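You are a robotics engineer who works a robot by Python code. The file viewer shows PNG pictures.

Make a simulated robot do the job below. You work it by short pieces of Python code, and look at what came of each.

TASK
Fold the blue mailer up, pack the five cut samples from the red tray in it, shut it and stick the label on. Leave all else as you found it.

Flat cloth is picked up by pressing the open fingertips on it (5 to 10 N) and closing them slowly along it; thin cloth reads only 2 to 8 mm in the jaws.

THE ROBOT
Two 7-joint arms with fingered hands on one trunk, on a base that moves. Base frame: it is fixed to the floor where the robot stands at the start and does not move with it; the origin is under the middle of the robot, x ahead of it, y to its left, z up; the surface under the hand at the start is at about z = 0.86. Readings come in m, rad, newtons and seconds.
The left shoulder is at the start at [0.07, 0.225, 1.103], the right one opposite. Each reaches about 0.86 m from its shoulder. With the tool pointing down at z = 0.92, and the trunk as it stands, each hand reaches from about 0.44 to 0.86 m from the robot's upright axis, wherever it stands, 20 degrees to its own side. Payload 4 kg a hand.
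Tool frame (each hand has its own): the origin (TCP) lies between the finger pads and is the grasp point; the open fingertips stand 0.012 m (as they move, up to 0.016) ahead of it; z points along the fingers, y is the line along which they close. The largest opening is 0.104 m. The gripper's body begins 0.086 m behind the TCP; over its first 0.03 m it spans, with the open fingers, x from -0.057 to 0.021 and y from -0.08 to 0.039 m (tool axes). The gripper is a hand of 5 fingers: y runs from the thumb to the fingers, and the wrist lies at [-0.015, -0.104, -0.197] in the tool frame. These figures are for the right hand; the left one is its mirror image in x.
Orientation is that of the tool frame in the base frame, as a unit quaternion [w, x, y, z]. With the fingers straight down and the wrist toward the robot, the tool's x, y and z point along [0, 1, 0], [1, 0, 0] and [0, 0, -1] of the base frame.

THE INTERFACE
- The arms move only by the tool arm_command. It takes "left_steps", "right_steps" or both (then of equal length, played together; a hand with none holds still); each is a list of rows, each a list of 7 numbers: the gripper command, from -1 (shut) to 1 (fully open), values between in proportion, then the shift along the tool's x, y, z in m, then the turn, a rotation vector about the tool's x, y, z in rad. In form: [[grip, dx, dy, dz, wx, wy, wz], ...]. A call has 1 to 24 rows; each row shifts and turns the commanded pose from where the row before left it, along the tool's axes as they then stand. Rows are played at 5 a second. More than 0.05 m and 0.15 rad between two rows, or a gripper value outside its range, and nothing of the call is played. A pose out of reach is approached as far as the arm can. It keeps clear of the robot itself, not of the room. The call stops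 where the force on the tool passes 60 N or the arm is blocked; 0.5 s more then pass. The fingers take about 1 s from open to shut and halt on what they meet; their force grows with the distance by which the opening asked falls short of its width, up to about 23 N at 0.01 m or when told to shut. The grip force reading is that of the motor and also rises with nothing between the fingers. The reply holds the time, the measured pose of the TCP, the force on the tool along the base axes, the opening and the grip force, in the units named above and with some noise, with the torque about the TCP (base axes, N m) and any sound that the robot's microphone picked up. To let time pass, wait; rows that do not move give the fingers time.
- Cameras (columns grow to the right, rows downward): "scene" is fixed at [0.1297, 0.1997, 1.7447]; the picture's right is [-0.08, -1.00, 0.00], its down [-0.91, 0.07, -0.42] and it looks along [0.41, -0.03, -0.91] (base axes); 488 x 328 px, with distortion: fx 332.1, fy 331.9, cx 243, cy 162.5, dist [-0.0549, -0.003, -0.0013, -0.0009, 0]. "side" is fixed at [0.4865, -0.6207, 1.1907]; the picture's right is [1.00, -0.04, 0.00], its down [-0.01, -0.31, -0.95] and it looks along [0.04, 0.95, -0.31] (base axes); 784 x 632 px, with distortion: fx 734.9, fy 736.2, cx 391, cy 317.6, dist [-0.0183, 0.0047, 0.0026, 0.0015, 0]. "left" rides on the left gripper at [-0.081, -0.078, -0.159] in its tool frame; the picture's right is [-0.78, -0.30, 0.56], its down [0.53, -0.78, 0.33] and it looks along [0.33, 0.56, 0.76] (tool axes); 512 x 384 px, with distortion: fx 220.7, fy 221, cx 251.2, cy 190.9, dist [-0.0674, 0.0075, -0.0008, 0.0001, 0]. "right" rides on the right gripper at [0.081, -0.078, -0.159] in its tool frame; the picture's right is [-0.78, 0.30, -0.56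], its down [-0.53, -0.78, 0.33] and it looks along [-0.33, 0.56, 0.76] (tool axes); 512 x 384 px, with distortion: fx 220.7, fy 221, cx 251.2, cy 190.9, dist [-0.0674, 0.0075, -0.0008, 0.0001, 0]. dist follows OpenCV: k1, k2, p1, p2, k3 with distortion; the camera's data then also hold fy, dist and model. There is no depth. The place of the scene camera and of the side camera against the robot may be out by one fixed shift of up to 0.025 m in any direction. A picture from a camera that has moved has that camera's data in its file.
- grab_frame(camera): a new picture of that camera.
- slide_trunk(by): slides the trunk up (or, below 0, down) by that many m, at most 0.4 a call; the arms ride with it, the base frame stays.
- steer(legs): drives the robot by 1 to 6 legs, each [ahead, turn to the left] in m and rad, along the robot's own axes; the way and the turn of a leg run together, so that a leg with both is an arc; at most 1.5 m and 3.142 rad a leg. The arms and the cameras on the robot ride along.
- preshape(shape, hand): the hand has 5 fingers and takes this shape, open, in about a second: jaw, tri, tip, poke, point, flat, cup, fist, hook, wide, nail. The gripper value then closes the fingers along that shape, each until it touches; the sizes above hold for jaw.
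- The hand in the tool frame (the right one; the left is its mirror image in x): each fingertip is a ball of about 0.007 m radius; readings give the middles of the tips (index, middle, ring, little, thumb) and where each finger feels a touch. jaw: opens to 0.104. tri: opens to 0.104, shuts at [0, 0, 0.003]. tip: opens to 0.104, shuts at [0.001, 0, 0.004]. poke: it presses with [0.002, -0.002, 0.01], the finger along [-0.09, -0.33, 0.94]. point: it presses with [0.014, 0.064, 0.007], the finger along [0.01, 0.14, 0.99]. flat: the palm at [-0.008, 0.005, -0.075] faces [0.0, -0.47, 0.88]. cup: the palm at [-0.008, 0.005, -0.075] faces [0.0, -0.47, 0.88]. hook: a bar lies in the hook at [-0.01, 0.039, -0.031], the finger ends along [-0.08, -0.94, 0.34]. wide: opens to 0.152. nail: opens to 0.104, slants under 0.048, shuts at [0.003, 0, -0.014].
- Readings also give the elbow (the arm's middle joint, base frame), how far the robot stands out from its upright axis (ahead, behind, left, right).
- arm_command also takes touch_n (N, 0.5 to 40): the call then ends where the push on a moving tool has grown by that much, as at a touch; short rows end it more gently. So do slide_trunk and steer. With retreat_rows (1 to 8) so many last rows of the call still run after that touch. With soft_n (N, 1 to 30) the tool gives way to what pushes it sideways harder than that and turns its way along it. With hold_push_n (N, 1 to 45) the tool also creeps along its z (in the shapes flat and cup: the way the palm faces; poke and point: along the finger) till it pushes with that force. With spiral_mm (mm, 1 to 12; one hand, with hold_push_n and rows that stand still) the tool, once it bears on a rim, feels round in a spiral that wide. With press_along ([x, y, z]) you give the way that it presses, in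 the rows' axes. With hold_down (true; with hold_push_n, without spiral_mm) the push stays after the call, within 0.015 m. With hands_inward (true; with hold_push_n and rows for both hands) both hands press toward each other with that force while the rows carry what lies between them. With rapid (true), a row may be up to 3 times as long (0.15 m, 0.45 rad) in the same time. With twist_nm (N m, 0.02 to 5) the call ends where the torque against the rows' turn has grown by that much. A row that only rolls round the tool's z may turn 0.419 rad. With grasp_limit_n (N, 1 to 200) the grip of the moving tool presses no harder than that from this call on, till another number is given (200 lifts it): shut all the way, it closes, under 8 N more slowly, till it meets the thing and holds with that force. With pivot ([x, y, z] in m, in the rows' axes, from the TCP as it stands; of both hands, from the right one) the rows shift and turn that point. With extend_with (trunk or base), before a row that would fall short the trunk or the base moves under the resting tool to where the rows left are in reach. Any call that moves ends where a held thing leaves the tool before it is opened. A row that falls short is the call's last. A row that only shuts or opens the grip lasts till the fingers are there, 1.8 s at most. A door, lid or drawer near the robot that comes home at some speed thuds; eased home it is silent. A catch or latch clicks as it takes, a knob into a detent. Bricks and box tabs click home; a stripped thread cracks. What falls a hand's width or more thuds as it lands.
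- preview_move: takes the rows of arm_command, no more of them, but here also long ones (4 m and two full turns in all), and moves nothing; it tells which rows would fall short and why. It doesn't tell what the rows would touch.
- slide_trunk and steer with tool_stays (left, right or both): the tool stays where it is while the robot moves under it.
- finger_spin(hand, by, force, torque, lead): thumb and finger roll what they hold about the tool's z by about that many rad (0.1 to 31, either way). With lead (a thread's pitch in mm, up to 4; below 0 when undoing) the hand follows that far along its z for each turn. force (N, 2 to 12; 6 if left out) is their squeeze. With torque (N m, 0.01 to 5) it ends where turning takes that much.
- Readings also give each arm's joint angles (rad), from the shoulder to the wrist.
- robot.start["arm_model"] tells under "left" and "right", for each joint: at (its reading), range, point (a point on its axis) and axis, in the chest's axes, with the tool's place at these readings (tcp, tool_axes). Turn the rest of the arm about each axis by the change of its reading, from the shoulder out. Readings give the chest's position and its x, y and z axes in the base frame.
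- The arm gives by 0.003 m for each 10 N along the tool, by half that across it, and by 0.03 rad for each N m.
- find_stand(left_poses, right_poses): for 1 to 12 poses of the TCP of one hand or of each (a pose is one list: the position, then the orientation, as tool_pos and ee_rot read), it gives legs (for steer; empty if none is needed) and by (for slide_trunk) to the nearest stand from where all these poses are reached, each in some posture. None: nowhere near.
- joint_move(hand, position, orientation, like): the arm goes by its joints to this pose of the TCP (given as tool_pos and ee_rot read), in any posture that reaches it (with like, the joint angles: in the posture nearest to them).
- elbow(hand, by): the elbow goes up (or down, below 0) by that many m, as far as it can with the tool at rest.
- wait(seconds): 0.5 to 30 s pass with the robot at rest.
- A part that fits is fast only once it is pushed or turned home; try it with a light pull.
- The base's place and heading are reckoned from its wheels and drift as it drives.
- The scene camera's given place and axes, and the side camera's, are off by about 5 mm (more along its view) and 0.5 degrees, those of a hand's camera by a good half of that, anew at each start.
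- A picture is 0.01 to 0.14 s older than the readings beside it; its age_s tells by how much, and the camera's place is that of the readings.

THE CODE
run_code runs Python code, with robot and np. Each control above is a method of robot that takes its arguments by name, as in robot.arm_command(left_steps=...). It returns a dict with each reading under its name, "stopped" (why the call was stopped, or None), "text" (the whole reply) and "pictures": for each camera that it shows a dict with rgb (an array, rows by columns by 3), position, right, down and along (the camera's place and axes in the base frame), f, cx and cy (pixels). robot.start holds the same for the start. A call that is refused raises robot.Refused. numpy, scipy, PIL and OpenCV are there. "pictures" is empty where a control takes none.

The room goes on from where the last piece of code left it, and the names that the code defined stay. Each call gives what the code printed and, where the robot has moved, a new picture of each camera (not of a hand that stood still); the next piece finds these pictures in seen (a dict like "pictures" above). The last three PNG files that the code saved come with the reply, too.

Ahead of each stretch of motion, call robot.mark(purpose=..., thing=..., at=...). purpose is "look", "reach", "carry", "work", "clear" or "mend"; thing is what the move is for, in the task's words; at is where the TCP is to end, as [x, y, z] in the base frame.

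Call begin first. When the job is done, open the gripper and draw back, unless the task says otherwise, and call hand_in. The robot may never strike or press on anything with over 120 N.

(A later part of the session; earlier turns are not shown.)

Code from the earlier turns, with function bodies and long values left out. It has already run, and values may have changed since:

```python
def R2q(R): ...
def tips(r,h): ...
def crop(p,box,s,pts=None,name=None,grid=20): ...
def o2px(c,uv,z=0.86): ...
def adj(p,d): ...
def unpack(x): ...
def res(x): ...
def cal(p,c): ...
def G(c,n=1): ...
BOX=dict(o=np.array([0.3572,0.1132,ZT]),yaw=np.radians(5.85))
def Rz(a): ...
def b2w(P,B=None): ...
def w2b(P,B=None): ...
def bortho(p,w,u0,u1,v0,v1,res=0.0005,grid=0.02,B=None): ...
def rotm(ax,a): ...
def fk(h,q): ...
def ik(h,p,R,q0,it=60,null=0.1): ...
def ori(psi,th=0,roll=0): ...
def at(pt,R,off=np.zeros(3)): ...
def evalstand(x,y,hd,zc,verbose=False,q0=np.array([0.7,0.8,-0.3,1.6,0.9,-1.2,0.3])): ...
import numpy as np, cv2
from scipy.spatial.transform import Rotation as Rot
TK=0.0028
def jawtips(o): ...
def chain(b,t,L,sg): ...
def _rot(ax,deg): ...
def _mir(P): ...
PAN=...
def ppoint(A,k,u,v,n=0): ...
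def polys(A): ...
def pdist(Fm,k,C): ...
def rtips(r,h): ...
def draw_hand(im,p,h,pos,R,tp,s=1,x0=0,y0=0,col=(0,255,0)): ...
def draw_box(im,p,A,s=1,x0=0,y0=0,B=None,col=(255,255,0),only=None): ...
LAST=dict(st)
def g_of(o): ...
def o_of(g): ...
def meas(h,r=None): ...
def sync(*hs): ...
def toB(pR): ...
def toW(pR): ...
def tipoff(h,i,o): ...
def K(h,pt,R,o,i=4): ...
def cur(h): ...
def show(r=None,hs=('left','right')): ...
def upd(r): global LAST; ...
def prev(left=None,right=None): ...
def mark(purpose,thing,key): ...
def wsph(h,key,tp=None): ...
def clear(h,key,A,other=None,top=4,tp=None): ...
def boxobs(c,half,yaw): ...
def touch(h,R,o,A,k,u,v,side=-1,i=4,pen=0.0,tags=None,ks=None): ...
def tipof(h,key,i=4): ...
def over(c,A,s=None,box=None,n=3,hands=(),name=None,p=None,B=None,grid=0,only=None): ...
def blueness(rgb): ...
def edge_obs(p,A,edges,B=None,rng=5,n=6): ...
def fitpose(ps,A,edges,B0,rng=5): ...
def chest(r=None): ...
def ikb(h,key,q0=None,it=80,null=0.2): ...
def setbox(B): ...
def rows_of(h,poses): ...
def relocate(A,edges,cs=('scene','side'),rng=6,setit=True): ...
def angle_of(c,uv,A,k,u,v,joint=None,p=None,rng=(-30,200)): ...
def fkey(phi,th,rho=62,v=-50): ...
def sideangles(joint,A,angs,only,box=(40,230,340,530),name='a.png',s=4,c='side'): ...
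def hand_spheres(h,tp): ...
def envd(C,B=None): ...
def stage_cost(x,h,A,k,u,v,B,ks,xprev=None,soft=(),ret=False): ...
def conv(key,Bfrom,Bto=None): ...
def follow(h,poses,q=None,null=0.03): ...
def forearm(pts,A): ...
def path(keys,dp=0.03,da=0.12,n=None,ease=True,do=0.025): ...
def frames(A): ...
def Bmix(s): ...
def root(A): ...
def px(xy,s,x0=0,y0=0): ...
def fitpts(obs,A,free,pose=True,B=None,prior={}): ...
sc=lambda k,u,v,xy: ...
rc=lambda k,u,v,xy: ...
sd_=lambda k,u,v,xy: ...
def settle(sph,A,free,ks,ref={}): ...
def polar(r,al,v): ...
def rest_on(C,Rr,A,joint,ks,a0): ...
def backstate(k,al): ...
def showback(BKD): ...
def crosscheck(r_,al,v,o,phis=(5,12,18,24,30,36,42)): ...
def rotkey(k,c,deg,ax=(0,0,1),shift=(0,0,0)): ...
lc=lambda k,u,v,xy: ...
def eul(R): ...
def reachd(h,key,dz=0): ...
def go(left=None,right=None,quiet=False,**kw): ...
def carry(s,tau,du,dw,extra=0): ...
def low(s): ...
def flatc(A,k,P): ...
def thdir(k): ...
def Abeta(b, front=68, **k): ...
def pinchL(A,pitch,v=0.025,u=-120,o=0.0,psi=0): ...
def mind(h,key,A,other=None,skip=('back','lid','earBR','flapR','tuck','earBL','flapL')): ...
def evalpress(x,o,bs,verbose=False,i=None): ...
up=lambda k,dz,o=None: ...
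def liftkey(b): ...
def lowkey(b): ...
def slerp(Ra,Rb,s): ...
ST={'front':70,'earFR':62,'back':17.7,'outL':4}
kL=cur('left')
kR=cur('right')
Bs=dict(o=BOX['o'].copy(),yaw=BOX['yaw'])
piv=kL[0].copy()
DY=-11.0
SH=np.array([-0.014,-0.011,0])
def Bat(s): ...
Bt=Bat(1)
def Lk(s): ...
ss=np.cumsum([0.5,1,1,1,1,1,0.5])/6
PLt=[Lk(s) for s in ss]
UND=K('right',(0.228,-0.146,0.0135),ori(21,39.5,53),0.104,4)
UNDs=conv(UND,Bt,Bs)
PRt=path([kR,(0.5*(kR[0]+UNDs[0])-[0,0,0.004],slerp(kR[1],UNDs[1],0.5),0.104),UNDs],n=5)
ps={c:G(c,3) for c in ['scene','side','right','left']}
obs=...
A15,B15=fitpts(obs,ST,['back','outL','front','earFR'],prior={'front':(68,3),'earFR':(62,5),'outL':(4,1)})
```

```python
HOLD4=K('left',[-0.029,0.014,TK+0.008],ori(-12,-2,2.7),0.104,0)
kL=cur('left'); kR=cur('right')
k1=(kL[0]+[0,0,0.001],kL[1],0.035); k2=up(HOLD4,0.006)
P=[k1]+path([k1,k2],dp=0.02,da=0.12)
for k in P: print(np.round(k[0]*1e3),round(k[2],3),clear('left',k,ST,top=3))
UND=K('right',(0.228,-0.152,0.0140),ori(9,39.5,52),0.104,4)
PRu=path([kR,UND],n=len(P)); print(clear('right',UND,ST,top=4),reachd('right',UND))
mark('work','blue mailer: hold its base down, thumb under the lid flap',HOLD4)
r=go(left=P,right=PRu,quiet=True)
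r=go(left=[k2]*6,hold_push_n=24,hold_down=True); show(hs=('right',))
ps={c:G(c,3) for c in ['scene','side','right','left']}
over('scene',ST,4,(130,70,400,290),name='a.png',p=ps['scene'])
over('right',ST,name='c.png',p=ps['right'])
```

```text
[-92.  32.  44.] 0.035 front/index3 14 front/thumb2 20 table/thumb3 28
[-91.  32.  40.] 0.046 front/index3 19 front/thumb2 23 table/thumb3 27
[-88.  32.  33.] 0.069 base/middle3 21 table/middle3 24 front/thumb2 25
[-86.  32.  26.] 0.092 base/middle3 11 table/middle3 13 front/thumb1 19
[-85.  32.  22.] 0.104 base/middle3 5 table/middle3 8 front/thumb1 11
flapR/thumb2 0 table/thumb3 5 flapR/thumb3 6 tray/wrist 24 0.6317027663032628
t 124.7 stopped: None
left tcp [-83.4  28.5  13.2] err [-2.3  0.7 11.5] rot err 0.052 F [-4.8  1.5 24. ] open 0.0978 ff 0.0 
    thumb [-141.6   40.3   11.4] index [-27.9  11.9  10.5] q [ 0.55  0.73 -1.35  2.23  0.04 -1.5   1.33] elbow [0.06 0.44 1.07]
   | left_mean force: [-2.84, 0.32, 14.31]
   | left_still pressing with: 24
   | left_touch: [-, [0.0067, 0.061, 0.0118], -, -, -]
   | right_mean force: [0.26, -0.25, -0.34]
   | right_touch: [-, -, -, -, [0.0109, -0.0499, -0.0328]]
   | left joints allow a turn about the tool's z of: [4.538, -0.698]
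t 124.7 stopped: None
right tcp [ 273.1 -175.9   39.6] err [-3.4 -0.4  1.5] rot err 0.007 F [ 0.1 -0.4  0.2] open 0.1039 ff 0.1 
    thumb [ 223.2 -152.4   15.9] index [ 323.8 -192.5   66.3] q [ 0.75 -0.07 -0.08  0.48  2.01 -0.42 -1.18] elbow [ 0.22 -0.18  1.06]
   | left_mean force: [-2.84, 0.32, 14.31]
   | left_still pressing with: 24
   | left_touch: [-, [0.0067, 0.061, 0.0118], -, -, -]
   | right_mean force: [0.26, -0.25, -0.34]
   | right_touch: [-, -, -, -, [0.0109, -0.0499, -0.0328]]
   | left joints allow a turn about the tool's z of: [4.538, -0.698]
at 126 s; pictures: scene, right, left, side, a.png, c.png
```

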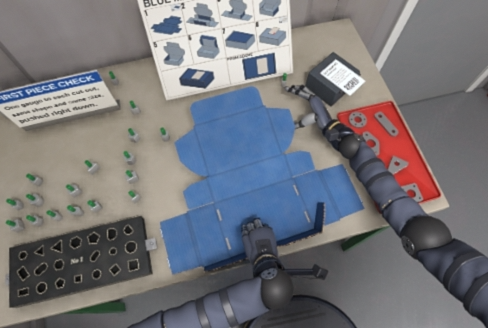

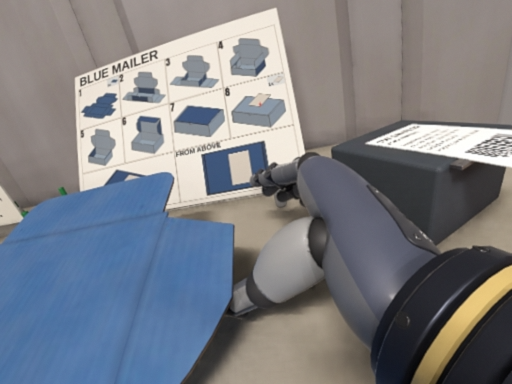

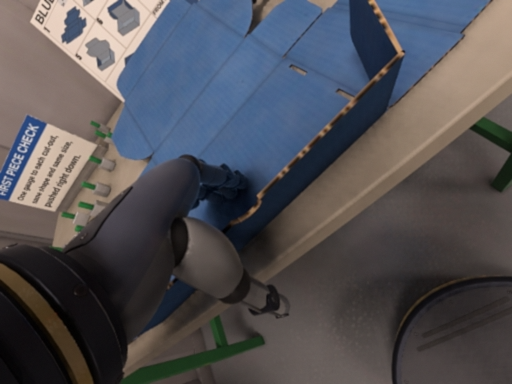

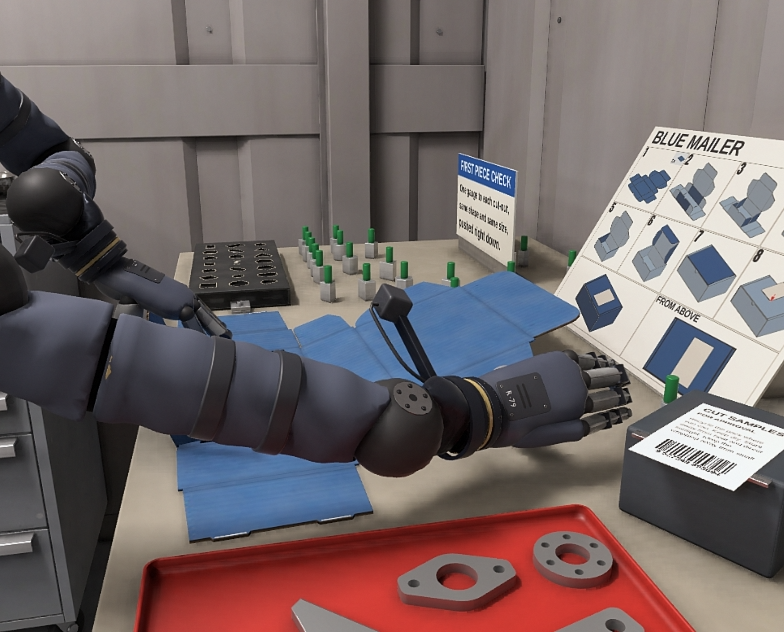

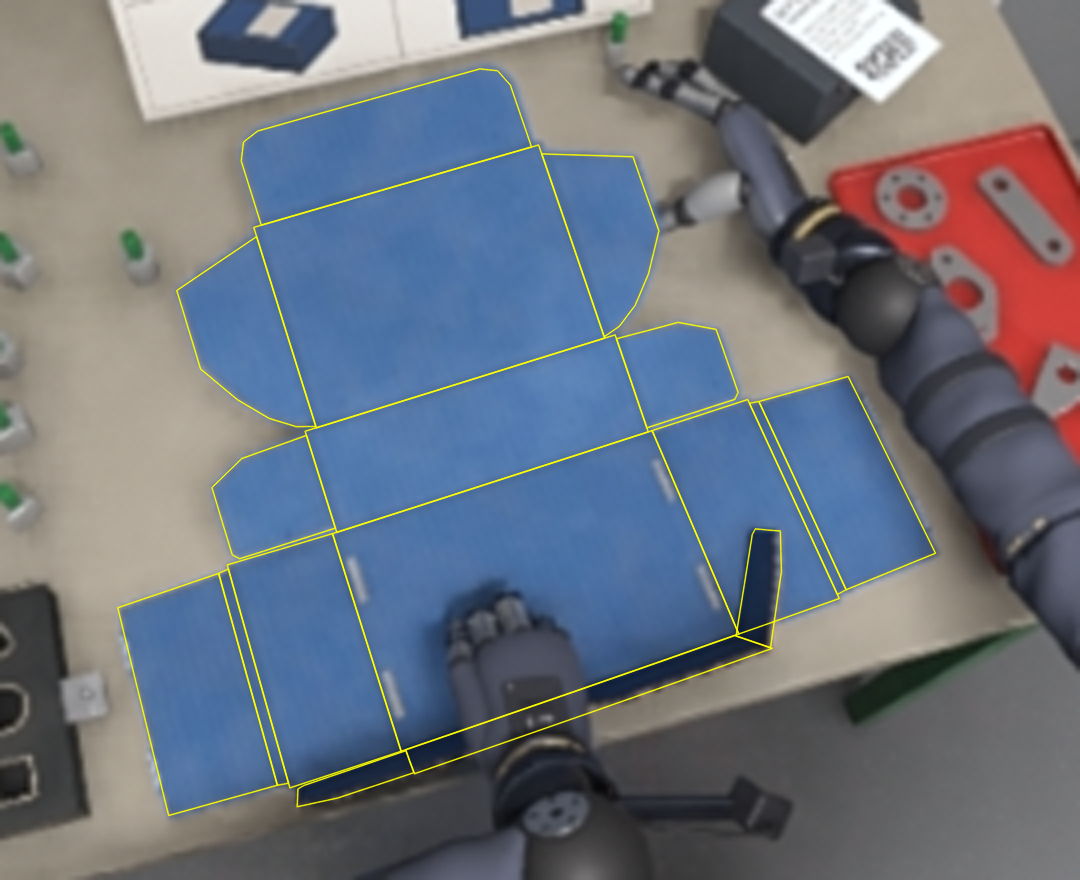

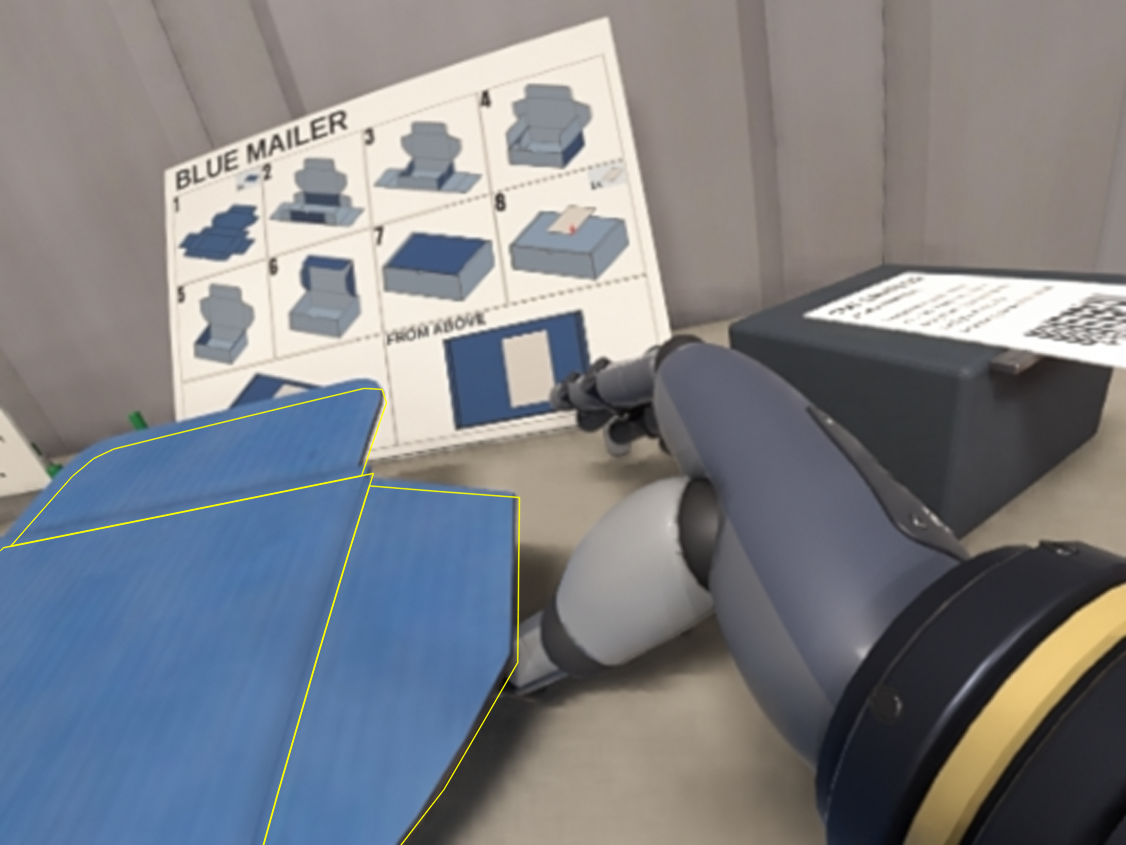

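```python
kR=cur('right'); mL=toB(meas('left'))+(0.104,)
sched=[(24,(10,39.5,53),229,-143),(33,(12,40,55),230,-135),(45,(15,41,57),226,-131),(60,(19,42,58),220,-130),(75,(22,42,58),216,-130),(90,(25,41,56),213,-130),(105,(26,40,54),213,-130),(118,(26,40,53),213,-130),(130,(26,40,53),213,-130)]
keys=[]
for al,e,u,v in sched:
    A={**ST,'back':al}; k=touch('right',ori(*e),0.104,A,'flapR',u,v,side=-1,i=4,ks=['flapR','lid']); keys.append(k)
F=follow('right',keys)
for (al,*_),k,(q,e,pts) in zip(sched,keys,F):
    A={**ST,'back':al}; print(al,np.round(tipof('right',k)*1e3),'%.3f'%reachd('right',k),np.round(q,2),round(e,3),'|',clear('right',k,A,mL,top=5),'%.0f %s'%(forearm(pts,A)[0]*1e3,forearm(pts,A)[1]))
for al in (125,128,130,132,134): print(al,clear('left',mL,{**ST,'back':al},top=6,tp=rtips(LAST,'left')))
ARC=path([kR]+keys,dp=0.028,da=0.12); print(len(ARC)); prev(right=ARC)
```

```text
24 [ 231. -143.   30.] 0.632 [ 0.79 -0.08 -0.1   0.46  1.99 -0.42 -1.12] 0.0 | flapR/thumb2 -0 flapR/thumb3 12 table/thumb3 21 gauge2/ring3 27 tray/wrist 39 44 obst
33 [ 227. -135.   51.] 0.624 [ 0.75 -0.04 -0.22  0.6   1.91 -0.39 -0.89] 0.0 | flapR/thumb2 -0 flapR/thumb3 16 gauge2/ring3 35 lid/thumb3 40 table/thumb3 43 60 obst
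45 [ 210. -131.   79.] 0.602 [ 0.68  0.06 -0.39  0.83  1.81 -0.34 -0.56] 0.0 | flapR/thumb1 -0 flapR/thumb3 17 lid/thumb3 37 lid/thumb2 41 gauge2/ring3 63 81 obst
60 [ 175. -130.  110.] 0.566 [ 0.64  0.22 -0.59  1.1   1.67 -0.27 -0.16] 0.0 | flapR/thumb1 -0 flapR/thumb3 12 lid/thumb3 28 lid/thumb2 38 back/thumb3 67 106 obst
75 [ 134. -130.  130.] 0.528 [ 0.62  0.39 -0.73  1.33  1.48 -0.21  0.2 ] 0.0 | flapR/thumb2 -0 flapR/thumb3 7 lid/thumb3 20 lid/thumb2 36 back/thumb3 60 116 flapR
90 [  88. -130.  137.] 0.492 [ 0.57  0.49 -0.76  1.52  1.33 -0.23  0.38] 0.0 | flapR/thumb2 -0 flapR/thumb3 1 lid/thumb3 17 lid/thumb2 35 back/thumb3 56 114 flapR
105 [  52. -130.  135.] 0.463 [ 0.48  0.54 -0.73  1.65  1.19 -0.27  0.48] 0.0 | flapR/thumb3 -0 flapR/thumb2 4 lid/thumb3 17 lid/thumb2 35 back/thumb3 58 105 flapR
118 [  23. -130.  127.] 0.441 [ 0.38  0.57 -0.68  1.75  1.08 -0.27  0.53] 0.0 | flapR/thumb3 -0 flapR/thumb2 8 lid/thumb3 17 lid/thumb2 36 back/thumb3 58 100 flapR
130 [  -1. -130.  113.] 0.429 [ 0.3   0.59 -0.67  1.8   1.05 -0.24  0.53] 0.0 | flapR/thumb3 -0 flapR/thumb2 11 lid/thumb3 17 lid/thumb2 37 earFR/thumb3 45 98 flapR
125 base/middle3 -1 table/middle3 1 front/thumb1 12 base/middle2 16 lid/palm 33 front/thumb3 38
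128 base/middle3 -1 table/middle3 1 front/thumb1 12 base/middle2 16 lid/palm 25 front/thumb3 38
130 base/middle3 -1 table/middle3 1 front/thumb1 12 base/middle2 16 lid/palm 19 tuck/flange 30
132 base/middle3 -1 table/middle3 1 front/thumb1 12 lid/palm 14 base/middle2 16 tuck/flange 21
134 base/middle3 -1 table/middle3 1 lid/palm 8 tuck/flange 11 front/thumb1 12 base/middle2 16
12
every row is in reach
right fingertips at the last pose, as now bent (base frame): [[0.484, 0.027, 1.022], [0.491, 0.02, 1.007], [0.498, 0.009, 0.997], [0.498, -0.015, 0.991], [0.379, 0.012, 0.971]]
at 127 s; pictures: scene, right, side
```

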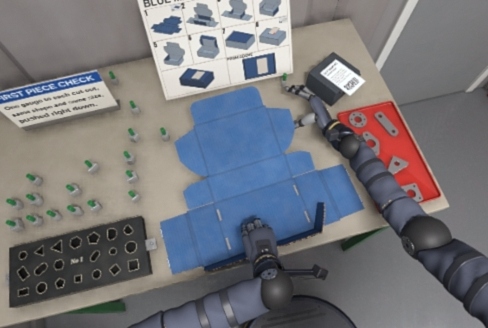

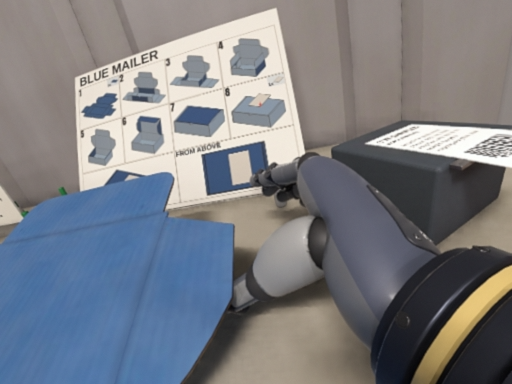

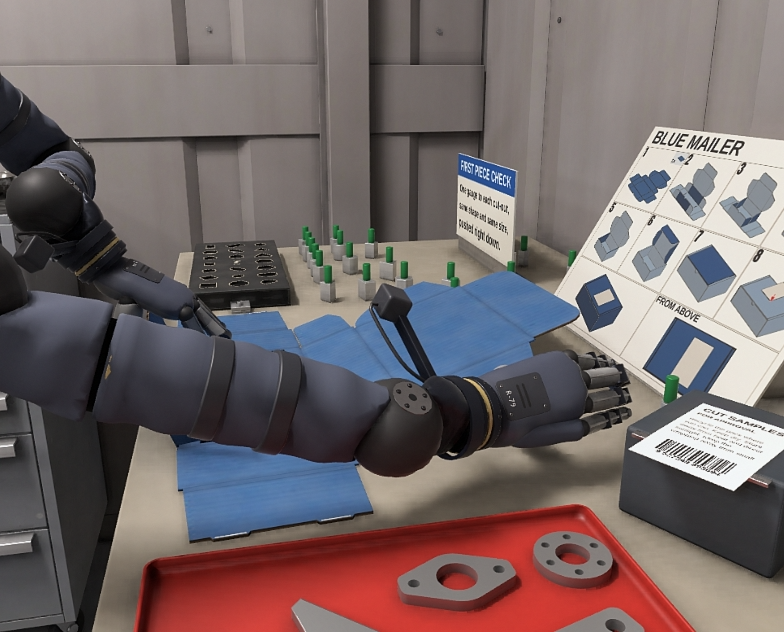

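```python
sched=[(24,(10,39.5,53),229,-143),(33,(12,40,55),230,-135),(45,(15,41,57),224,-131),(60,(19,42,58),213,-130),(75,(22,42,58),204,-129),(90,(25,41,56),197,-128),(105,(26,40,54),192,-127),(118,(26,40,53),189,-127),(131,(26,40,53),188,-127)]
keys=[touch('right',ori(*e),0.104,{**ST,'back':al},'flapR',u,v,side=-1,i=4,ks=['flapR','lid']) for al,e,u,v in sched]
for (al,*_),k in zip(sched,keys): print(al,np.round(tipof('right',k)*1e3),clear('right',k,{**ST,'back':al},mL,top=4))
ARC=path([kR]+keys,dp=0.026,da=0.12); print(len(ARC))
mark('work','blue mailer: fold the back wall up',ARC[-1])
r=go(right=ARC); show(hs=('left',))
ps={c:G(c,3) for c in ['scene','side','right','left']}
A16={**ST,'back':129,'lid':4}
over('scene',A16,4,(130,70,400,290),name='a.png',p=ps['scene'])
over('side',A16,name='b.png',p=ps['side'])
```

```text
24 [ 231. -143.   30.] flapR/thumb2 -0 flapR/thumb3 12 table/thumb3 21 gauge2/ring3 27
33 [ 227. -135.   51.] flapR/thumb2 -0 flapR/thumb3 16 gauge2/ring3 35 lid/thumb3 40
45 [ 208. -131.   78.] flapR/thumb1 -0 flapR/thumb3 17 lid/thumb3 37 lid/thumb2 41
60 [ 171. -130.  104.] flapR/thumb1 -0 flapR/thumb3 12 lid/thumb3 28 lid/thumb2 38
75 [ 131. -129.  118.] flapR/thumb1 -0 flapR/thumb3 7 lid/thumb3 20 lid/thumb2 36
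90 [  89. -128.  121.] flapR/thumb1 -0 flapR/thumb3 2 lid/thumb3 15 lid/thumb2 33
105 [  57. -127.  115.] flapR/thumb3 -0 flapR/thumb2 4 lid/thumb3 14 lid/thumb2 32
118 [  34. -127.  105.] flapR/thumb3 -0 flapR/thumb2 8 lid/thumb3 14 lid/thumb2 33
131 [  13. -127.   93.] flapR/thumb3 -0 flapR/thumb2 11 lid/thumb3 14 back/thumb3 34
12
t 130.5 stopped: None
right tcp [  64.1 -136.5  113.6] err [-2.3 -0.5 -3. ] rot err 0.006 F [ 0.6 -0.8  2.1] open 0.0973 ff 0.2 
    thumb [  10.1 -126.5   92.9] index [ 117.5 -138.8  140.1] q [ 0.59  0.73 -1.13  1.71  2.04  0.11 -0.23] elbow [ 0.15 -0.41  1.08]
   | left_still pressing with: 24
   | left_touch: [-, [0.0077, 0.0637, 0.0106], -, -, -]
   | right_touch: [-, -, -, -, [-0.002, -0.0668, 0.0077]]
   | right joints allow a turn about the tool's z of: [0.524, 0.0]
t 130.5 stopped: None
left tcp [-79.1  28.7  11.2] err [2.  0.9 9.5] rot err 0.065 F [ 2.8  0.2 22. ] open 0.0957 ff 0.1 
    thumb [-137.3   40.3    8.7] index [-23.6  12.2   9.2] q [ 0.55  0.72 -1.35  2.22  0.03 -1.49  1.33] elbow [0.06 0.44 1.07]
   | left_still pressing with: 24
   | left_touch: [-, [0.0077, 0.0637, 0.0106], -, -, -]
   | right_touch: [-, -, -, -, [-0.002, -0.0668, 0.0077]]
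   | right joints allow a turn about the tool's z of: [0.524, 0.0]
at 131 s; pictures: scene, right, left, side, a.png, b.png
```

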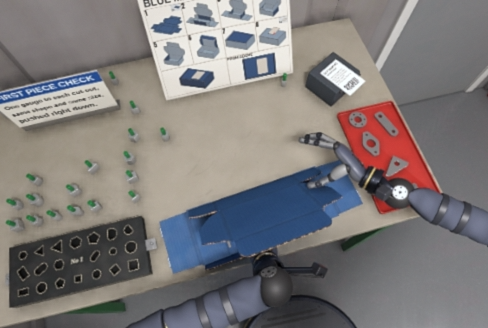

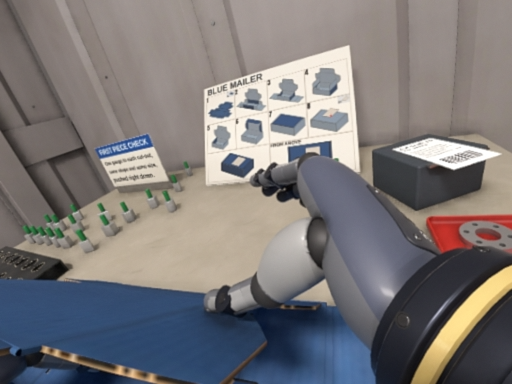

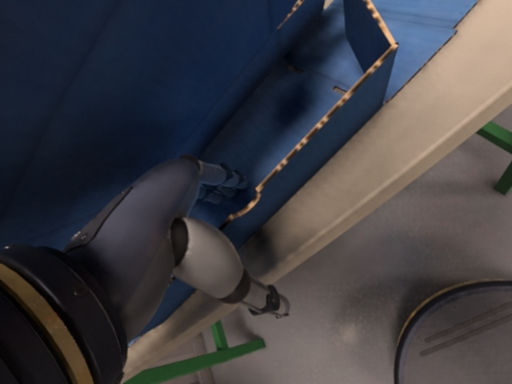

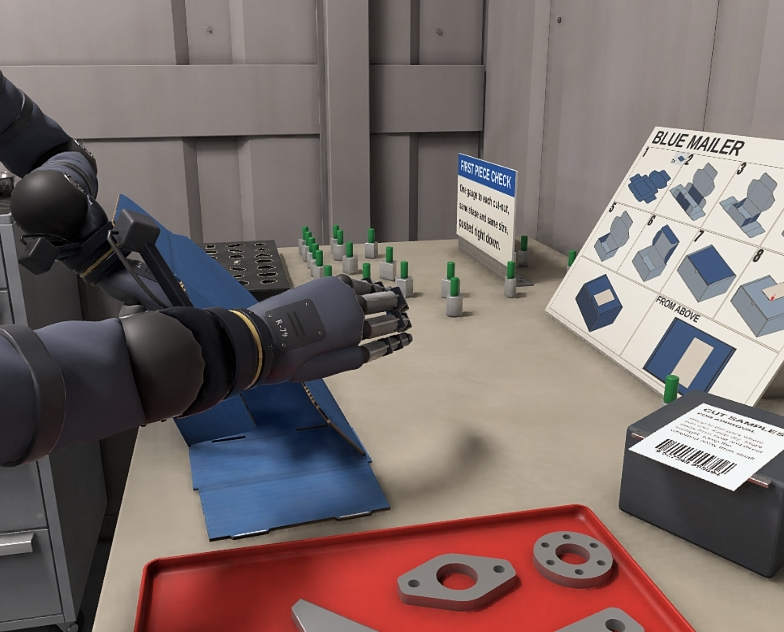

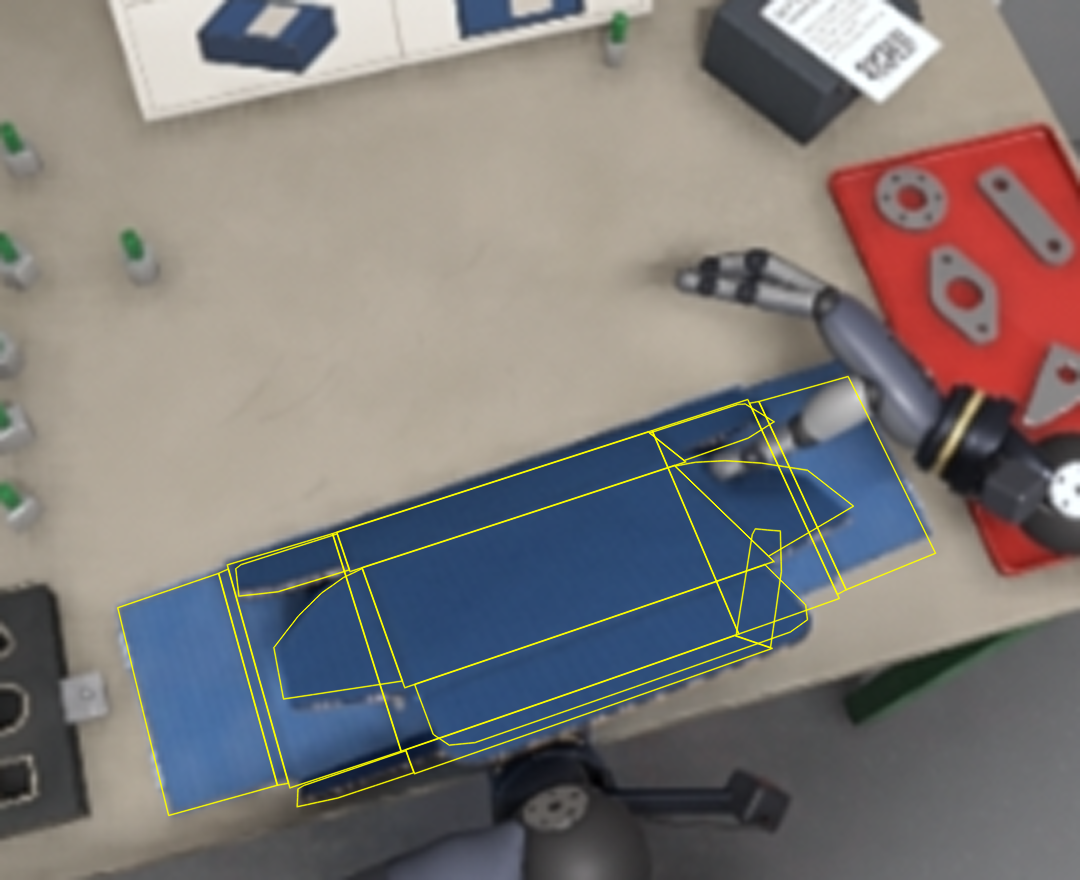

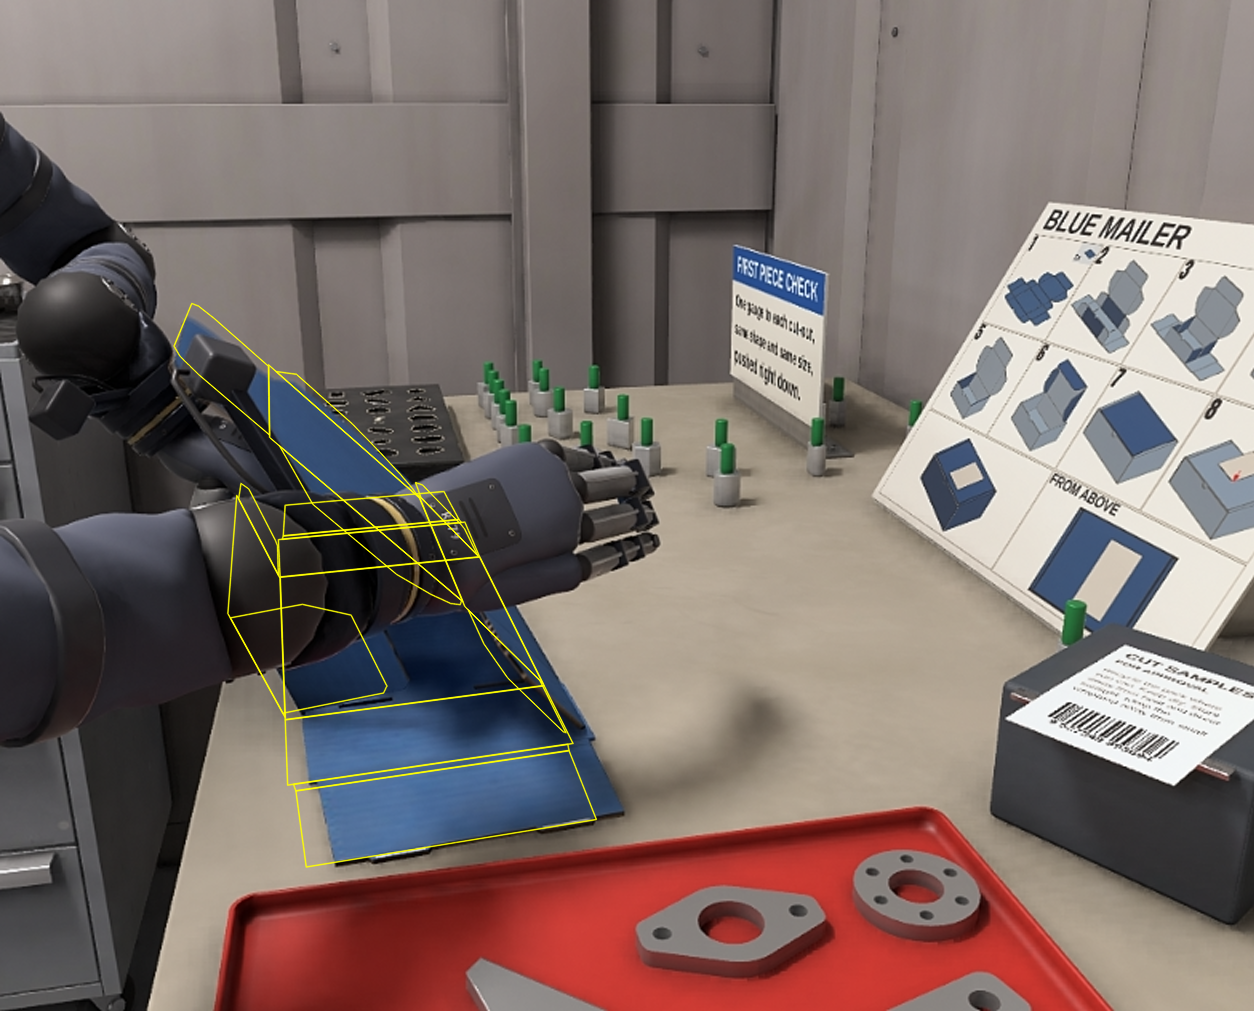

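```python
obs=[sc('inL',70,268.5,(118,611)),sc('inL',-70,268.5,(169,818)),sc('inR',-70,-268.5,(933,539)),(ps['side'],'inR',-70,-268.5,np.array([209.3,540])),(ps['side'],'inR',70,-268.5,np.array([389.3,509])),sc('earFL',-132,187,(299,804)),
     sc('flapL',271,171,(283,707)),sc('flapR',271,-171,(855,510)),sc('outR',77,-192,(741,387)),sc('outL',77,192,(228,562))]
A16,B16=fitpts(obs,{**ST,'back':129,'lid':4},['back','lid','front'],prior={'front':(70,3),'lid':(5,2)})
setbox(B16); show()
kR=cur('right'); mL=toB(meas('left'))+(0.104,); print(eul(kR[1]))
back=[touch('right',ori(*e),0.104,{**ST,'back':al},'flapR',u,v,side=-1,i=4,ks=['flapR','lid']) for al,e,u,v in [(112,(24,40,53),188,-128),(92,(24,40,53),186,-131),(74,(24,40,53),178,-138)]]
esch=[(56,0,(24,40,53),128,-160),(64,15,(23,40,53),120,-163),(66,40,(21,40,53),116,-165),(67,65,(18,39,53),114,-165),(67,90,(14,38,53),114,-165),(66,110,(10,37,53),114,-165),(65,130,(8,36,53),114,-165)]
ek=[touch('right',ori(*e),0.104,{**ST,'back':al,'earBR':ea},'earBR',u,v,side=-1,i=4) for al,ea,e,u,v in esch]
F=follow('right',back+ek)
for k,(q,e,pts),A in zip(back+ek,F,[{**ST,'back':a} for a in (112,92,74)]+[{**ST,'back':max(62,s[0]),'earBR':s[1]} for s in esch]):
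    print(A['back'],A.get('earBR'),np.round(tipof('right',k)*1e3),np.round(q,2),round(e,3),'|',clear('right',k,A,mL,top=5),'%.0f %s'%(forearm(pts,A)[0]*1e3,forearm(pts,A)[1]))
```

```text
{'back': 131.7, 'lid': 5.0, 'front': 69.4} o [0.3561 0.1392 0.8603] yaw 15.41 res [-0.4 -0.7  0.9 -1.  -0.8 -1.2 -0.1  0.5 -1.4 -0.5  0.7 -0.4  2.3  0.7 -0.9 -1.4 -0.4 -0.3 -0.8  0.2 -0.2 -0. ]
t 130.5 stopped: None
left tcp [-84.7  31.8  11.2] err [2.  0.8 9.5] rot err 0.065 F [ 2.8  0.2 22. ] open 0.0957 ff 0.1 
    thumb [-142.6   44.9    8.7] index [-29.6  13.9   9.2] q [ 0.55  0.72 -1.35  2.22  0.03 -1.49  1.33] elbow [0.06 0.44 1.07]
right tcp [  54.2 -137.   113.6] err [-2.3 -0.4 -3. ] rot err 0.006 F [ 0.6 -0.8  2.1] open 0.0973 ff 0.2 
    thumb [   0.5 -125.6   92.9] index [ 107.5 -140.7  140.1] q [ 0.59  0.73 -1.13  1.71  2.04  0.11 -0.23] elbow [ 0.15 -0.41  1.08]
   | left_still pressing with: 24
   | left_touch: [-, [0.0077, 0.0637, 0.0106], -, -, -]
   | right_touch: [-, -, -, -, [-0.002, -0.0668, 0.0077]]
   | right joints allow a turn about the tool's z of: [0.524, 0.0]
[24.5 40.  53. ]
112 None [  45. -128.  108.] [ 0.75  0.68 -1.21  1.6   2.11  0.09 -0.2 ] 0.0 | flapR/thumb3 -0 flapR/thumb2 5 lid/thumb3 14 lid/thumb2 33 back/thumb3 34 95 flapR
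92 None [  84. -131.  111.] [ 0.74  0.58 -1.09  1.44  2.03 -0.04 -0.19] 0.0 | flapR/thumb2 -0 flapR/thumb3 1 lid/thumb3 18 back/thumb3 31 earBR/thumb3 31 112 flapR
74 None [ 121. -138.   94.] [ 0.65  0.39 -0.79  1.22  1.95 -0.27 -0.34] 0.0 | flapR/thumb2 -0 flapR/thumb3 2 earBR/thumb3 25 lid/thumb3 26 back/thumb3 30 101 obst
62 0 [ 120. -160.   34.] [ 0.55  0.24 -0.52  0.99  2.03 -0.48 -0.71] 0.0 | earBR/thumb2 5 earBR/thumb3 6 table/thumb3 25 tray/wrist 36 back/thumb3 42 41 obst
64 15 [  96. -165.   40.] [ 0.48  0.32 -0.55  1.17  1.98 -0.41 -0.59] 0.0 | earBR/thumb2 -0 earBR/thumb3 1 outR/thumb3 31 table/thumb3 31 tray/wrist 42 47 obst
66 40 [  71. -160.   47.] [ 0.41  0.41 -0.61  1.34  1.91 -0.28 -0.45] 0.0 | earBR/thumb3 -0 earBR/thumb2 7 flapR/index2 34 outR/thumb3 35 flapR/index3 38 54 obst
67 65 [  54. -145.   51.] [ 0.45  0.52 -0.83  1.46  1.81 -0.06 -0.2 ] 0.0 | earBR/thumb3 -0 earBR/thumb2 13 flapR/index2 16 flapR/index3 20 outR/thumb3 40 60 obst
67 90 [  45. -124.   55.] [ 0.66  0.63 -1.24  1.55  2.1   0.28 -0.24] 0.0 | flapR/index2 -1 earBR/thumb3 -0 flapR/index3 6 earBR/thumb2 17 back/thumb3 42 68 obst
66 110 [  47. -106.   55.] [ 0.72  0.61 -1.35  1.58  2.25  0.42 -0.34] 0.0 | flapR/index2 -10 earBR/thumb3 -0 flapR/index3 3 earBR/thumb2 18 lid/index3 34 75 earFR
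65 130 [ 53. -89.  53.] [ 0.75  0.56 -1.38  1.56  2.31  0.48 -0.39] 0.0 | flapR/index2 -10 earBR/thumb3 -0 flapR/index3 8 earBR/thumb2 18 earFR/flange 24 57 earFR
at 131 s; pictures: none, as the robot has not moved
```

```python
for e in [(24,40,53),(34,40,53),(44,40,53),(34,32,50),(44,32,45),(30,25,45),(-15,40,45),(-25,40,35)]:
    out=[]
    for al,ea in [(67,65),(67,90),(66,110),(65,130)]:
        A={**ST,'back':al,'earBR':ea}; k=touch('right',ori(*e),0.104,A,'earBR',112,-163,side=-1,i=4)
        C,Rr,T=wsph('right',k); Fm=frames(A); m=~np.char.startswith(T,'thumb')
        d=min(((pdist(Fm,kk,C[m])[0]-Rr[m]).min(),kk) for kk in PAN)
        q,er,pts=follow('right',[k])[0]
        out.append('%s %.0f (j5 %.1f j6 %.2f)'%(d[1],d[0]*1e3,q[4],q[5]))
    print(e,out)
```

```text
(24, 40, 53) ['flapR 13 (j5 1.9 j6 -0.31)', 'flapR -7 (j5 1.8 j6 -0.21)', 'flapR -9 (j5 1.8 j6 -0.13)', 'flapR -10 (j5 1.9 j6 -0.09)']
(34, 40, 53) ['flapR 5 (j5 2.0 j6 -0.56)', 'flapR -9 (j5 1.9 j6 -0.50)', 'flapR -8 (j5 1.9 j6 -0.46)', 'flapR -10 (j5 1.9 j6 -0.44)']
(44, 40, 53) ['flapR -0 (j5 2.0 j6 -0.79)', 'flapR -10 (j5 2.0 j6 -0.73)', 'flapR -9 (j5 2.0 j6 -0.70)', 'flapR -13 (j5 2.0 j6 -0.68)']
(34, 32, 50) ['flapR -1 (j5 2.0 j6 -0.61)', 'flapR -10 (j5 2.0 j6 -0.54)', 'flapR -10 (j5 1.9 j6 -0.50)', 'flapR -9 (j5 1.9 j6 -0.47)']
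(44, 32, 45) ['flapR -9 (j5 2.0 j6 -0.79)', 'flapR -10 (j5 2.0 j6 -0.73)', 'flapR -10 (j5 2.0 j6 -0.69)', 'flapR -15 (j5 2.0 j6 -0.68)']
(30, 25, 45) ['flapR -5 (j5 2.0 j6 -0.49)', 'flapR -8 (j5 2.0 j6 -0.39)', 'flapR -10 (j5 2.1 j6 -0.33)', 'flapR -10 (j5 2.1 j6 -0.30)']
(-15, 40, 45) ['earFR 31 (j5 2.4 j6 1.09)', 'earFR 20 (j5 2.4 j6 1.14)', 'flapR 10 (j5 2.4 j6 1.17)', 'flapR -6 (j5 2.4 j6 1.18)']
(-25, 40, 35) ['earFR 20 (j5 2.5 j6 1.40)', 'earFR 16 (j5 2.5 j6 1.45)', 'flapR 14 (j5 2.5 j6 1.47)', 'flapR 1 (j5 2.5 j6 1.48)']
at 131 s; pictures: none, as the robot has not moved
```

```python
ALLT=sorted(set(wsph('right',kR)[2])); print(ALLT)
for o in (0.0,0.03,0.05):
  for e in [(24,40,53),(30,45,58),(20,45,65)]:
    out=[]
    for al,ea in [(62,0),(66,30),(67,65),(67,90),(66,110),(65,130)]:
        A={**ST,'back':al,'earBR':ea}; k=touch('right',ori(*e),o,A,'earBR',112,-163,side=-1,i=4,tags=ALLT)
        C,Rr,T=wsph('right',k); Fm=frames(A)
        d=min(((pdist(Fm,kk,C)[0]-Rr).min(),kk) for kk in PAN if kk!='earBR'); dd=pdist(Fm,'earBR',C)[0]-Rr
        out.append('%s:%s %.0f t%.0f'%(T[dd.argmin()],d[1],d[0]*1e3,(C[:,2]-Rr).min()*1e3))
    print(o,e,out)
qs=np.array([0.5,0.3,-0.5,1.2,1.9,-0.6,-0.5])
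seq=[('hs',K('right',(0.05,-0.16,0.06),ori(24,40,53),0.03,4))]
seq+=[('under',K('right',(-0.025,-0.243,0.013),ori(-90,-75),0.104,0)),('45',K('right',(-0.025,-0.21,0.085),ori(-90,-68),0.104,0)),('90',K('right',(-0.025,-0.127,0.13),ori(-90,-60),0.08,0)),('hor',K('right',(-0.025,-0.06,0.088),ori(-90,-35,10),0.0,0)),('pinch',K('right',(-0.03,-0.115,0.035),ori(-90,-15,15),0.01,None))]
keys=[k for _,k in seq]; P=path(keys,dp=0.02,da=0.1); F=follow('right',P,qs)
for k,(q,e,pts) in list(zip(P,F))[::2]: print(np.round(k[0]*1e3),eul(k[1]),np.round(q,2),round(e,3),'elbow',np.round(pts[3]*1e3))
print(np.round(ori(-90,-15,15),2))
```

```text
[np.str_('cam'), np.str_('flange'), np.str_('index1'), np.str_('index2'), np.str_('index3'), np.str_('little1'), np.str_('little2'), np.str_('little3'), np.str_('middle1'), np.str_('middle2'), np.str_('middle3'), np.str_('palm'), np.str_('ring1'), np.str_('ring2'), np.str_('ring3'), np.str_('thumb1'), np.str_('thumb2'), np.str_('thumb3'), np.str_('wrist')]
0.0 (24, 40, 53) ['thumb2:inR 5 t-14', 'thumb2:outR 26 t9', 'thumb3:outR 19 t22', 'index3:outR 23 t25', 'index3:back 21 t27', 'index3:back 15 t26']
0.0 (30, 45, 58) ['thumb2:inR -3 t-16', 'thumb2:inR 19 t6', 'thumb3:outR 15 t18', 'thumb3:outR 19 t22', 'index3:back 18 t23', 'middle3:back 13 t23']
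0.0 (20, 45, 65) ['thumb2:inR -14 t-24', 'thumb2:inR 6 t-0', 'thumb3:outR 11 t13', 'thumb3:outR 14 t17', 'thumb3:outR 15 t18', 'middle3:back 14 t17']
0.03 (24, 40, 53) ['thumb2:inR 13 t-1', 'thumb2:outR 25 t21', 'thumb3:flapR 16 t33', 'thumb3:back 14 t37', 'index3:back 8 t39', 'index3:back 5 t40']
0.03 (30, 45, 58) ['thumb2:inR 4 t-4', 'thumb2:inR 25 t18', 'thumb3:flapR 17 t29', 'thumb3:back 14 t33', 'index3:back 6 t34', 'middle3:back 3 t36']
0.03 (20, 45, 65) ['thumb2:inR -9 t-14', 'thumb2:inR 12 t9', 'thumb3:flapR 23 t22', 'thumb3:flapR 18 t26', 'thumb3:back 8 t27', 'middle3:back 4 t27']
0.05 (24, 40, 53) ['thumb2:inR 18 t6', 'thumb2:outR 25 t28', 'thumb3:flapR 7 t39', 'thumb3:flapR -2 t43', 'thumb3:flapR -6 t44', 'middle3:flapR -6 t46']
0.05 (30, 45, 58) ['thumb2:inR 9 t5', 'thumb2:outR 26 t26', 'thumb3:flapR 8 t37', 'thumb3:flapR -2 t40', 'thumb3:flapR -3 t41', 'middle3:flapR -6 t44']
0.05 (20, 45, 65) ['thumb2:inR -4 t-7', 'thumb2:inR 16 t14', 'thumb3:flapR 21 t26', 'thumb3:flapR 6 t30', 'thumb3:flapR -2 t31', 'middle3:flapR -3 t30']
[  66. -169.   70.] [20.8 36.5 54.9] [ 0.27  0.49 -0.58  1.54  1.72 -0.3  -0.22] 0.0 elbow [-387. -409.  145.]
[  55. -180.   70.] [ 4.1 18.6 60.9] [ 0.37  0.64 -0.76  1.6   1.45 -0.24  0.38] 0.0 elbow [-379. -453.  178.]
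[  45. -189.   70.] [-18.3  -4.9  63.2] [ 0.37  0.67 -0.73  1.65  1.26 -0.38  0.75] 0.0 elbow [-382. -461.  184.]
[  35. -197.   70.] [-40.8 -28.3  60.9] [ 0.37  0.7  -0.7   1.68  1.22 -0.53  0.96] 0.0 elbow [-383. -467.  189.]
[  26. -205.   70.] [-57.8 -46.   54.9] [ 0.4   0.72 -0.69  1.69  1.24 -0.68  1.12] 0.0 elbow [-381. -473.  195.]
[  16. -211.   70.] [-69.1 -57.9  46.7] [ 0.43  0.73 -0.69  1.68  1.29 -0.81  1.26] 0.0 elbow [-376. -479.  202.]
[   7. -217.   70.] [-76.6 -65.8  37.3] [ 0.46  0.74 -0.69  1.67  1.36 -0.94  1.39] 0.0 elbow [-370. -482.  209.]
[  -3. -222.   70.] [-81.8 -71.1  27.2] [ 0.5   0.75 -0.7   1.64  1.43 -1.07  1.51] 0.0 elbow [-363. -485.  214.]
[ -14. -227.   70.] [-85.6 -74.6  16.7] [ 0.54  0.75 -0.72  1.6   1.49 -1.19  1.63] 0.0 elbow [-355. -486.  219.]
[ -25. -230.   70.] [-88.6 -76.4   5.9] [ 0.57  0.75 -0.74  1.57  1.55 -1.3   1.77] 0.0 elbow [-348. -488.  225.]
[ -31. -224.   86.] [-90.  -73.3   0. ] [ 0.64  0.76 -0.79  1.62  1.54 -1.38  1.94] 0.0 elbow [-337. -492.  236.]
[ -31. -206.  121.] [-90.  -70.3   0. ] [ 0.72  0.76 -0.82  1.72  1.52 -1.43  2.09] 0.0 elbow [-322. -494.  250.]
[ -31. -179.  148.] [-90.  -66.8   0. ] [ 0.82  0.73 -0.88  1.8   1.48 -1.48  2.25] 0.0 elbow [-299. -488.  261.]
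[ -31. -143.  164.] [-90.  -64.1   0. ] [ 0.9   0.66 -0.95  1.84  1.43 -1.51  2.39] 0.0 elbow [-272. -473.  268.]
[ -31. -105.  172.] [-90.  -59.7   0. ] [ 0.99  0.56 -1.04  1.85  1.38 -1.55  2.53] 0.0 elbow [-240. -450.  277.]
[-32. -76. 147.] [-90.2 -50.1   3.5] [ 1.05  0.45 -1.18  1.86  1.2  -1.6   2.67] 0.0 elbow [-214. -420.  281.]
[-32. -60. 111.] [-90.1 -40.1   8.1] [ 1.05  0.34 -1.3   1.85  1.   -1.67  2.77] 0.0 elbow [-199. -388.  273.]
[-32. -62.  77.] [-90.  -29.4  11.6] [ 1.02  0.25 -1.39  1.8   0.82 -1.78  2.84] 0.0 elbow [-193. -359.  260.]
[-31. -89.  50.] [-89.9 -20.2  14. ] [ 0.98  0.24 -1.44  1.76  0.68 -1.86  2.84] 0.0 elbow [-200. -353.  247.]
[ -30. -115.   35.] [-90. -15.  15.] [ 0.93  0.25 -1.45  1.75  0.59 -1.91  2.82] 0.0 elbow [-209. -356.  236.]
[[ 0.97  0.07  0.25]
 [ 0.   -0.97  0.26]
 [ 0.26 -0.25 -0.93]]
at 131 s; pictures: none, as the robot has not moved
```

```python
def Atilt(tau,**k):
    # front edge lifted, pivot on the back crease
    A=Abeta(tau); A.update(ST); A.update({'back':62,'earBR':60}); A.update(k); return A
def hmin(h,k,A,skipthumb=True):
    C,Rr,T=wsph(h,k); Fm=frames(A); m=~np.isin(T,['thumb2','thumb3']) if skipthumb else np.ones(len(T),bool)
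    d=min(((pdist(Fm,kk,C[m])[0]-Rr[m]).min(),kk) for kk in PAN); dt,do=envd(C[m])
    return min(d,((dt-Rr[m]).min(),'table'),((do-Rr[m]).min(),'obst'))
FIN=ori(-90,-15,15); EAR=ori(24,40,53); out=[]
for psi in range(-70,31,10):
    for pit in (10,20,30,40,50,60):
        for roll in (20,30,40,50,60,70):
            R=ori(psi,pit,roll); k=K('right',(-0.042,-0.240,0.013),R,0.104,4); d=thdir(k); sl=np.degrees(np.arcsin(-d[2]))
            if sl>46: continue
            c=hmin('right',k,Atilt(16))
            if c[0]<0.006: continue
            rot=np.degrees(Rot.from_matrix(EAR.T@R).magnitude()+Rot.from_matrix(FIN.T@R).magnitude())
            out.append((rot,psi,pit,roll,sl,c,k))
out.sort(key=lambda a:a[0]); print(len(out))
for rot,psi,pit,roll,sl,c,k in out[:28]:
    best=None
    for q0 in ([0.3,0.4,-0.5,1.6,1.7,-0.5,-0.2],[0.2,0.5,-0.6,1.8,-0.5,-1.0,2.0]):
        q,e,pts=follow('right',[k,k],np.array(q0))[-1]
        if q[5]<0 and e<0.002: best=(q,pts)
    print('%.0f'%rot,(psi,pit,roll),'slope %.0f'%sl,np.round(thdir(k),2),'%s %.0f'%(c[1],c[0]*1e3),None if best is None else (np.round(best[0],2),'%.0f'%(forearm(best[1],Atilt(16))[0]*1e3)))
```

```text
61
96 (10, 30, 50) slope 43 [ 0.06  0.73 -0.68] obst 9 (array([ 0.03,  0.59, -0.37,  1.64,  1.68, -0.34, -0.26]), '47')
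97 (0, 30, 50) slope 43 [ 0.19  0.71 -0.68] inR 8 (array([ 0.07,  0.75, -0.61,  1.74, -0.46, -0.09,  2.05]), '59')
98 (20, 40, 50) slope 40 [ 0.1   0.75 -0.65] inR 10 (array([-0.02,  0.46, -0.21,  1.58,  1.89, -0.5 , -0.62]), '32')
100 (10, 40, 50) slope 40 [ 0.23  0.72 -0.65] inR 7 (array([-0.1 ,  0.46, -0.23,  1.68,  1.79, -0.27, -0.51]), '44')
103 (20, 30, 50) slope 43 [-0.07  0.73 -0.68] inR 12 (array([ 0.11,  0.55, -0.33,  1.53,  1.81, -0.58, -0.45]), '43')
105 (20, 50, 50) slope 37 [ 0.27  0.75 -0.6 ] obst 6 (array([-0.12,  0.29, -0.06,  1.61,  1.96, -0.5 , -0.84]), '27')
106 (30, 50, 50) slope 37 [ 0.14  0.79 -0.6 ] obst 6 (array([-0.02,  0.35, -0.1 ,  1.5 ,  2.01, -0.67, -0.84]), '14')
107 (30, 40, 50) slope 40 [-0.03  0.76 -0.65] inR 12 (array([ 0.09,  0.46, -0.23,  1.47,  1.95, -0.71, -0.68]), '26')
112 (-40, 30, 50) slope 43 [ 0.6   0.42 -0.68] inR 7 (array([-0.14,  0.46, -0.56,  1.92, -0.96, -0.87,  2.31]), '89')
116 (20, 20, 50) slope 44 [-0.23  0.68 -0.69] inR 10 (array([ 0.24,  0.59, -0.44,  1.46,  1.77, -0.71, -0.34]), '57')
116 (-30, 40, 50) slope 40 [ 0.64  0.4  -0.65] inR 8 (array([-0.17,  0.46, -0.55,  1.88, -1.17, -0.8 ,  2.44]), '82')
117 (30, 50, 40) slope 44 [ 0.19  0.69 -0.7 ] inR 8 (array([-0.04,  0.36, -0.1 ,  1.58,  1.96, -0.63, -0.95]), '29')
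119 (-50, 30, 50) slope 43 [ 0.66  0.31 -0.68] obst 9 (array([-0.14,  0.37, -0.59,  1.91, -1.05, -1.06,  2.33]), '90')
119 (30, 30, 50) slope 43 [-0.19  0.71 -0.68] inR 13 (array([ 0.21,  0.53, -0.35,  1.41,  1.89, -0.79, -0.56]), '42')
119 (-10, 50, 40) slope 44 [ 0.59  0.4  -0.7 ] inR 7 (array([-0.14,  0.55, -0.56,  1.85, -1.35, -0.61,  2.48]), '74')
121 (-20, 50, 50) slope 37 [ 0.69  0.4  -0.6 ] inR 9 (array([-0.18,  0.46, -0.55,  1.82, -1.41, -0.75,  2.63]), '74')
122 (0, 60, 50) slope 32 [ 0.65  0.54 -0.53] inR 7 None
123 (-40, 40, 50) slope 40 [ 0.7   0.29 -0.65] inR 11 (array([-0.16,  0.38, -0.6 ,  1.87, -1.22, -1.01,  2.43]), '83')
124 (-20, 50, 40) slope 44 [ 0.65  0.3  -0.7 ] inR 9 (array([-0.13,  0.5 , -0.64,  1.86, -1.31, -0.84,  2.4 ]), '80')
126 (0, 60, 40) slope 38 [ 0.65  0.43 -0.62] inR 8 (array([-0.12,  0.59, -0.63,  1.76, -1.69, -0.65,  2.85]), '62')
127 (-10, 60, 50) slope 32 [ 0.74  0.41 -0.53] obst 10 (array([-0.16,  0.49, -0.6 ,  1.75, -1.63, -0.79,  2.87]), '67')
127 (-60, 30, 50) slope 43 [ 0.71  0.19 -0.68] obst 9 (array([-0.13,  0.27, -0.61,  1.87, -1.14, -1.23,  2.35]), '88')
128 (-30, 50, 50) slope 37 [ 0.75  0.28 -0.6 ] inR 12 (array([-0.17,  0.39, -0.61,  1.81, -1.4 , -0.97,  2.57]), '77')
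129 (-30, 50, 40) slope 44 [ 0.69  0.18 -0.7 ] inR 11 (array([-0.12,  0.43, -0.68,  1.85, -1.32, -1.05,  2.35]), '81')
131 (-10, 60, 40) slope 38 [ 0.72  0.31 -0.62] inR 11 (array([-0.13,  0.52, -0.66,  1.78, -1.58, -0.83,  2.66]), '70')
131 (-50, 40, 50) slope 40 [ 0.74  0.16 -0.65] inR 13 (array([-0.14,  0.29, -0.63,  1.83, -1.28, -1.2 ,  2.43]), '81')
132 (30, 20, 50) slope 44 [-0.35  0.63 -0.69] inR 9 (array([ 0.34,  0.55, -0.47,  1.33,  1.84, -0.91, -0.47]), '57')
132 (10, 60, 30) slope 43 [ 0.59  0.43 -0.69] inR 6 (array([-0.02,  0.71, -0.72,  1.75, -1.8 , -0.58,  2.89]), '56')
at 131 s; pictures: none, as the robot has not moved
```

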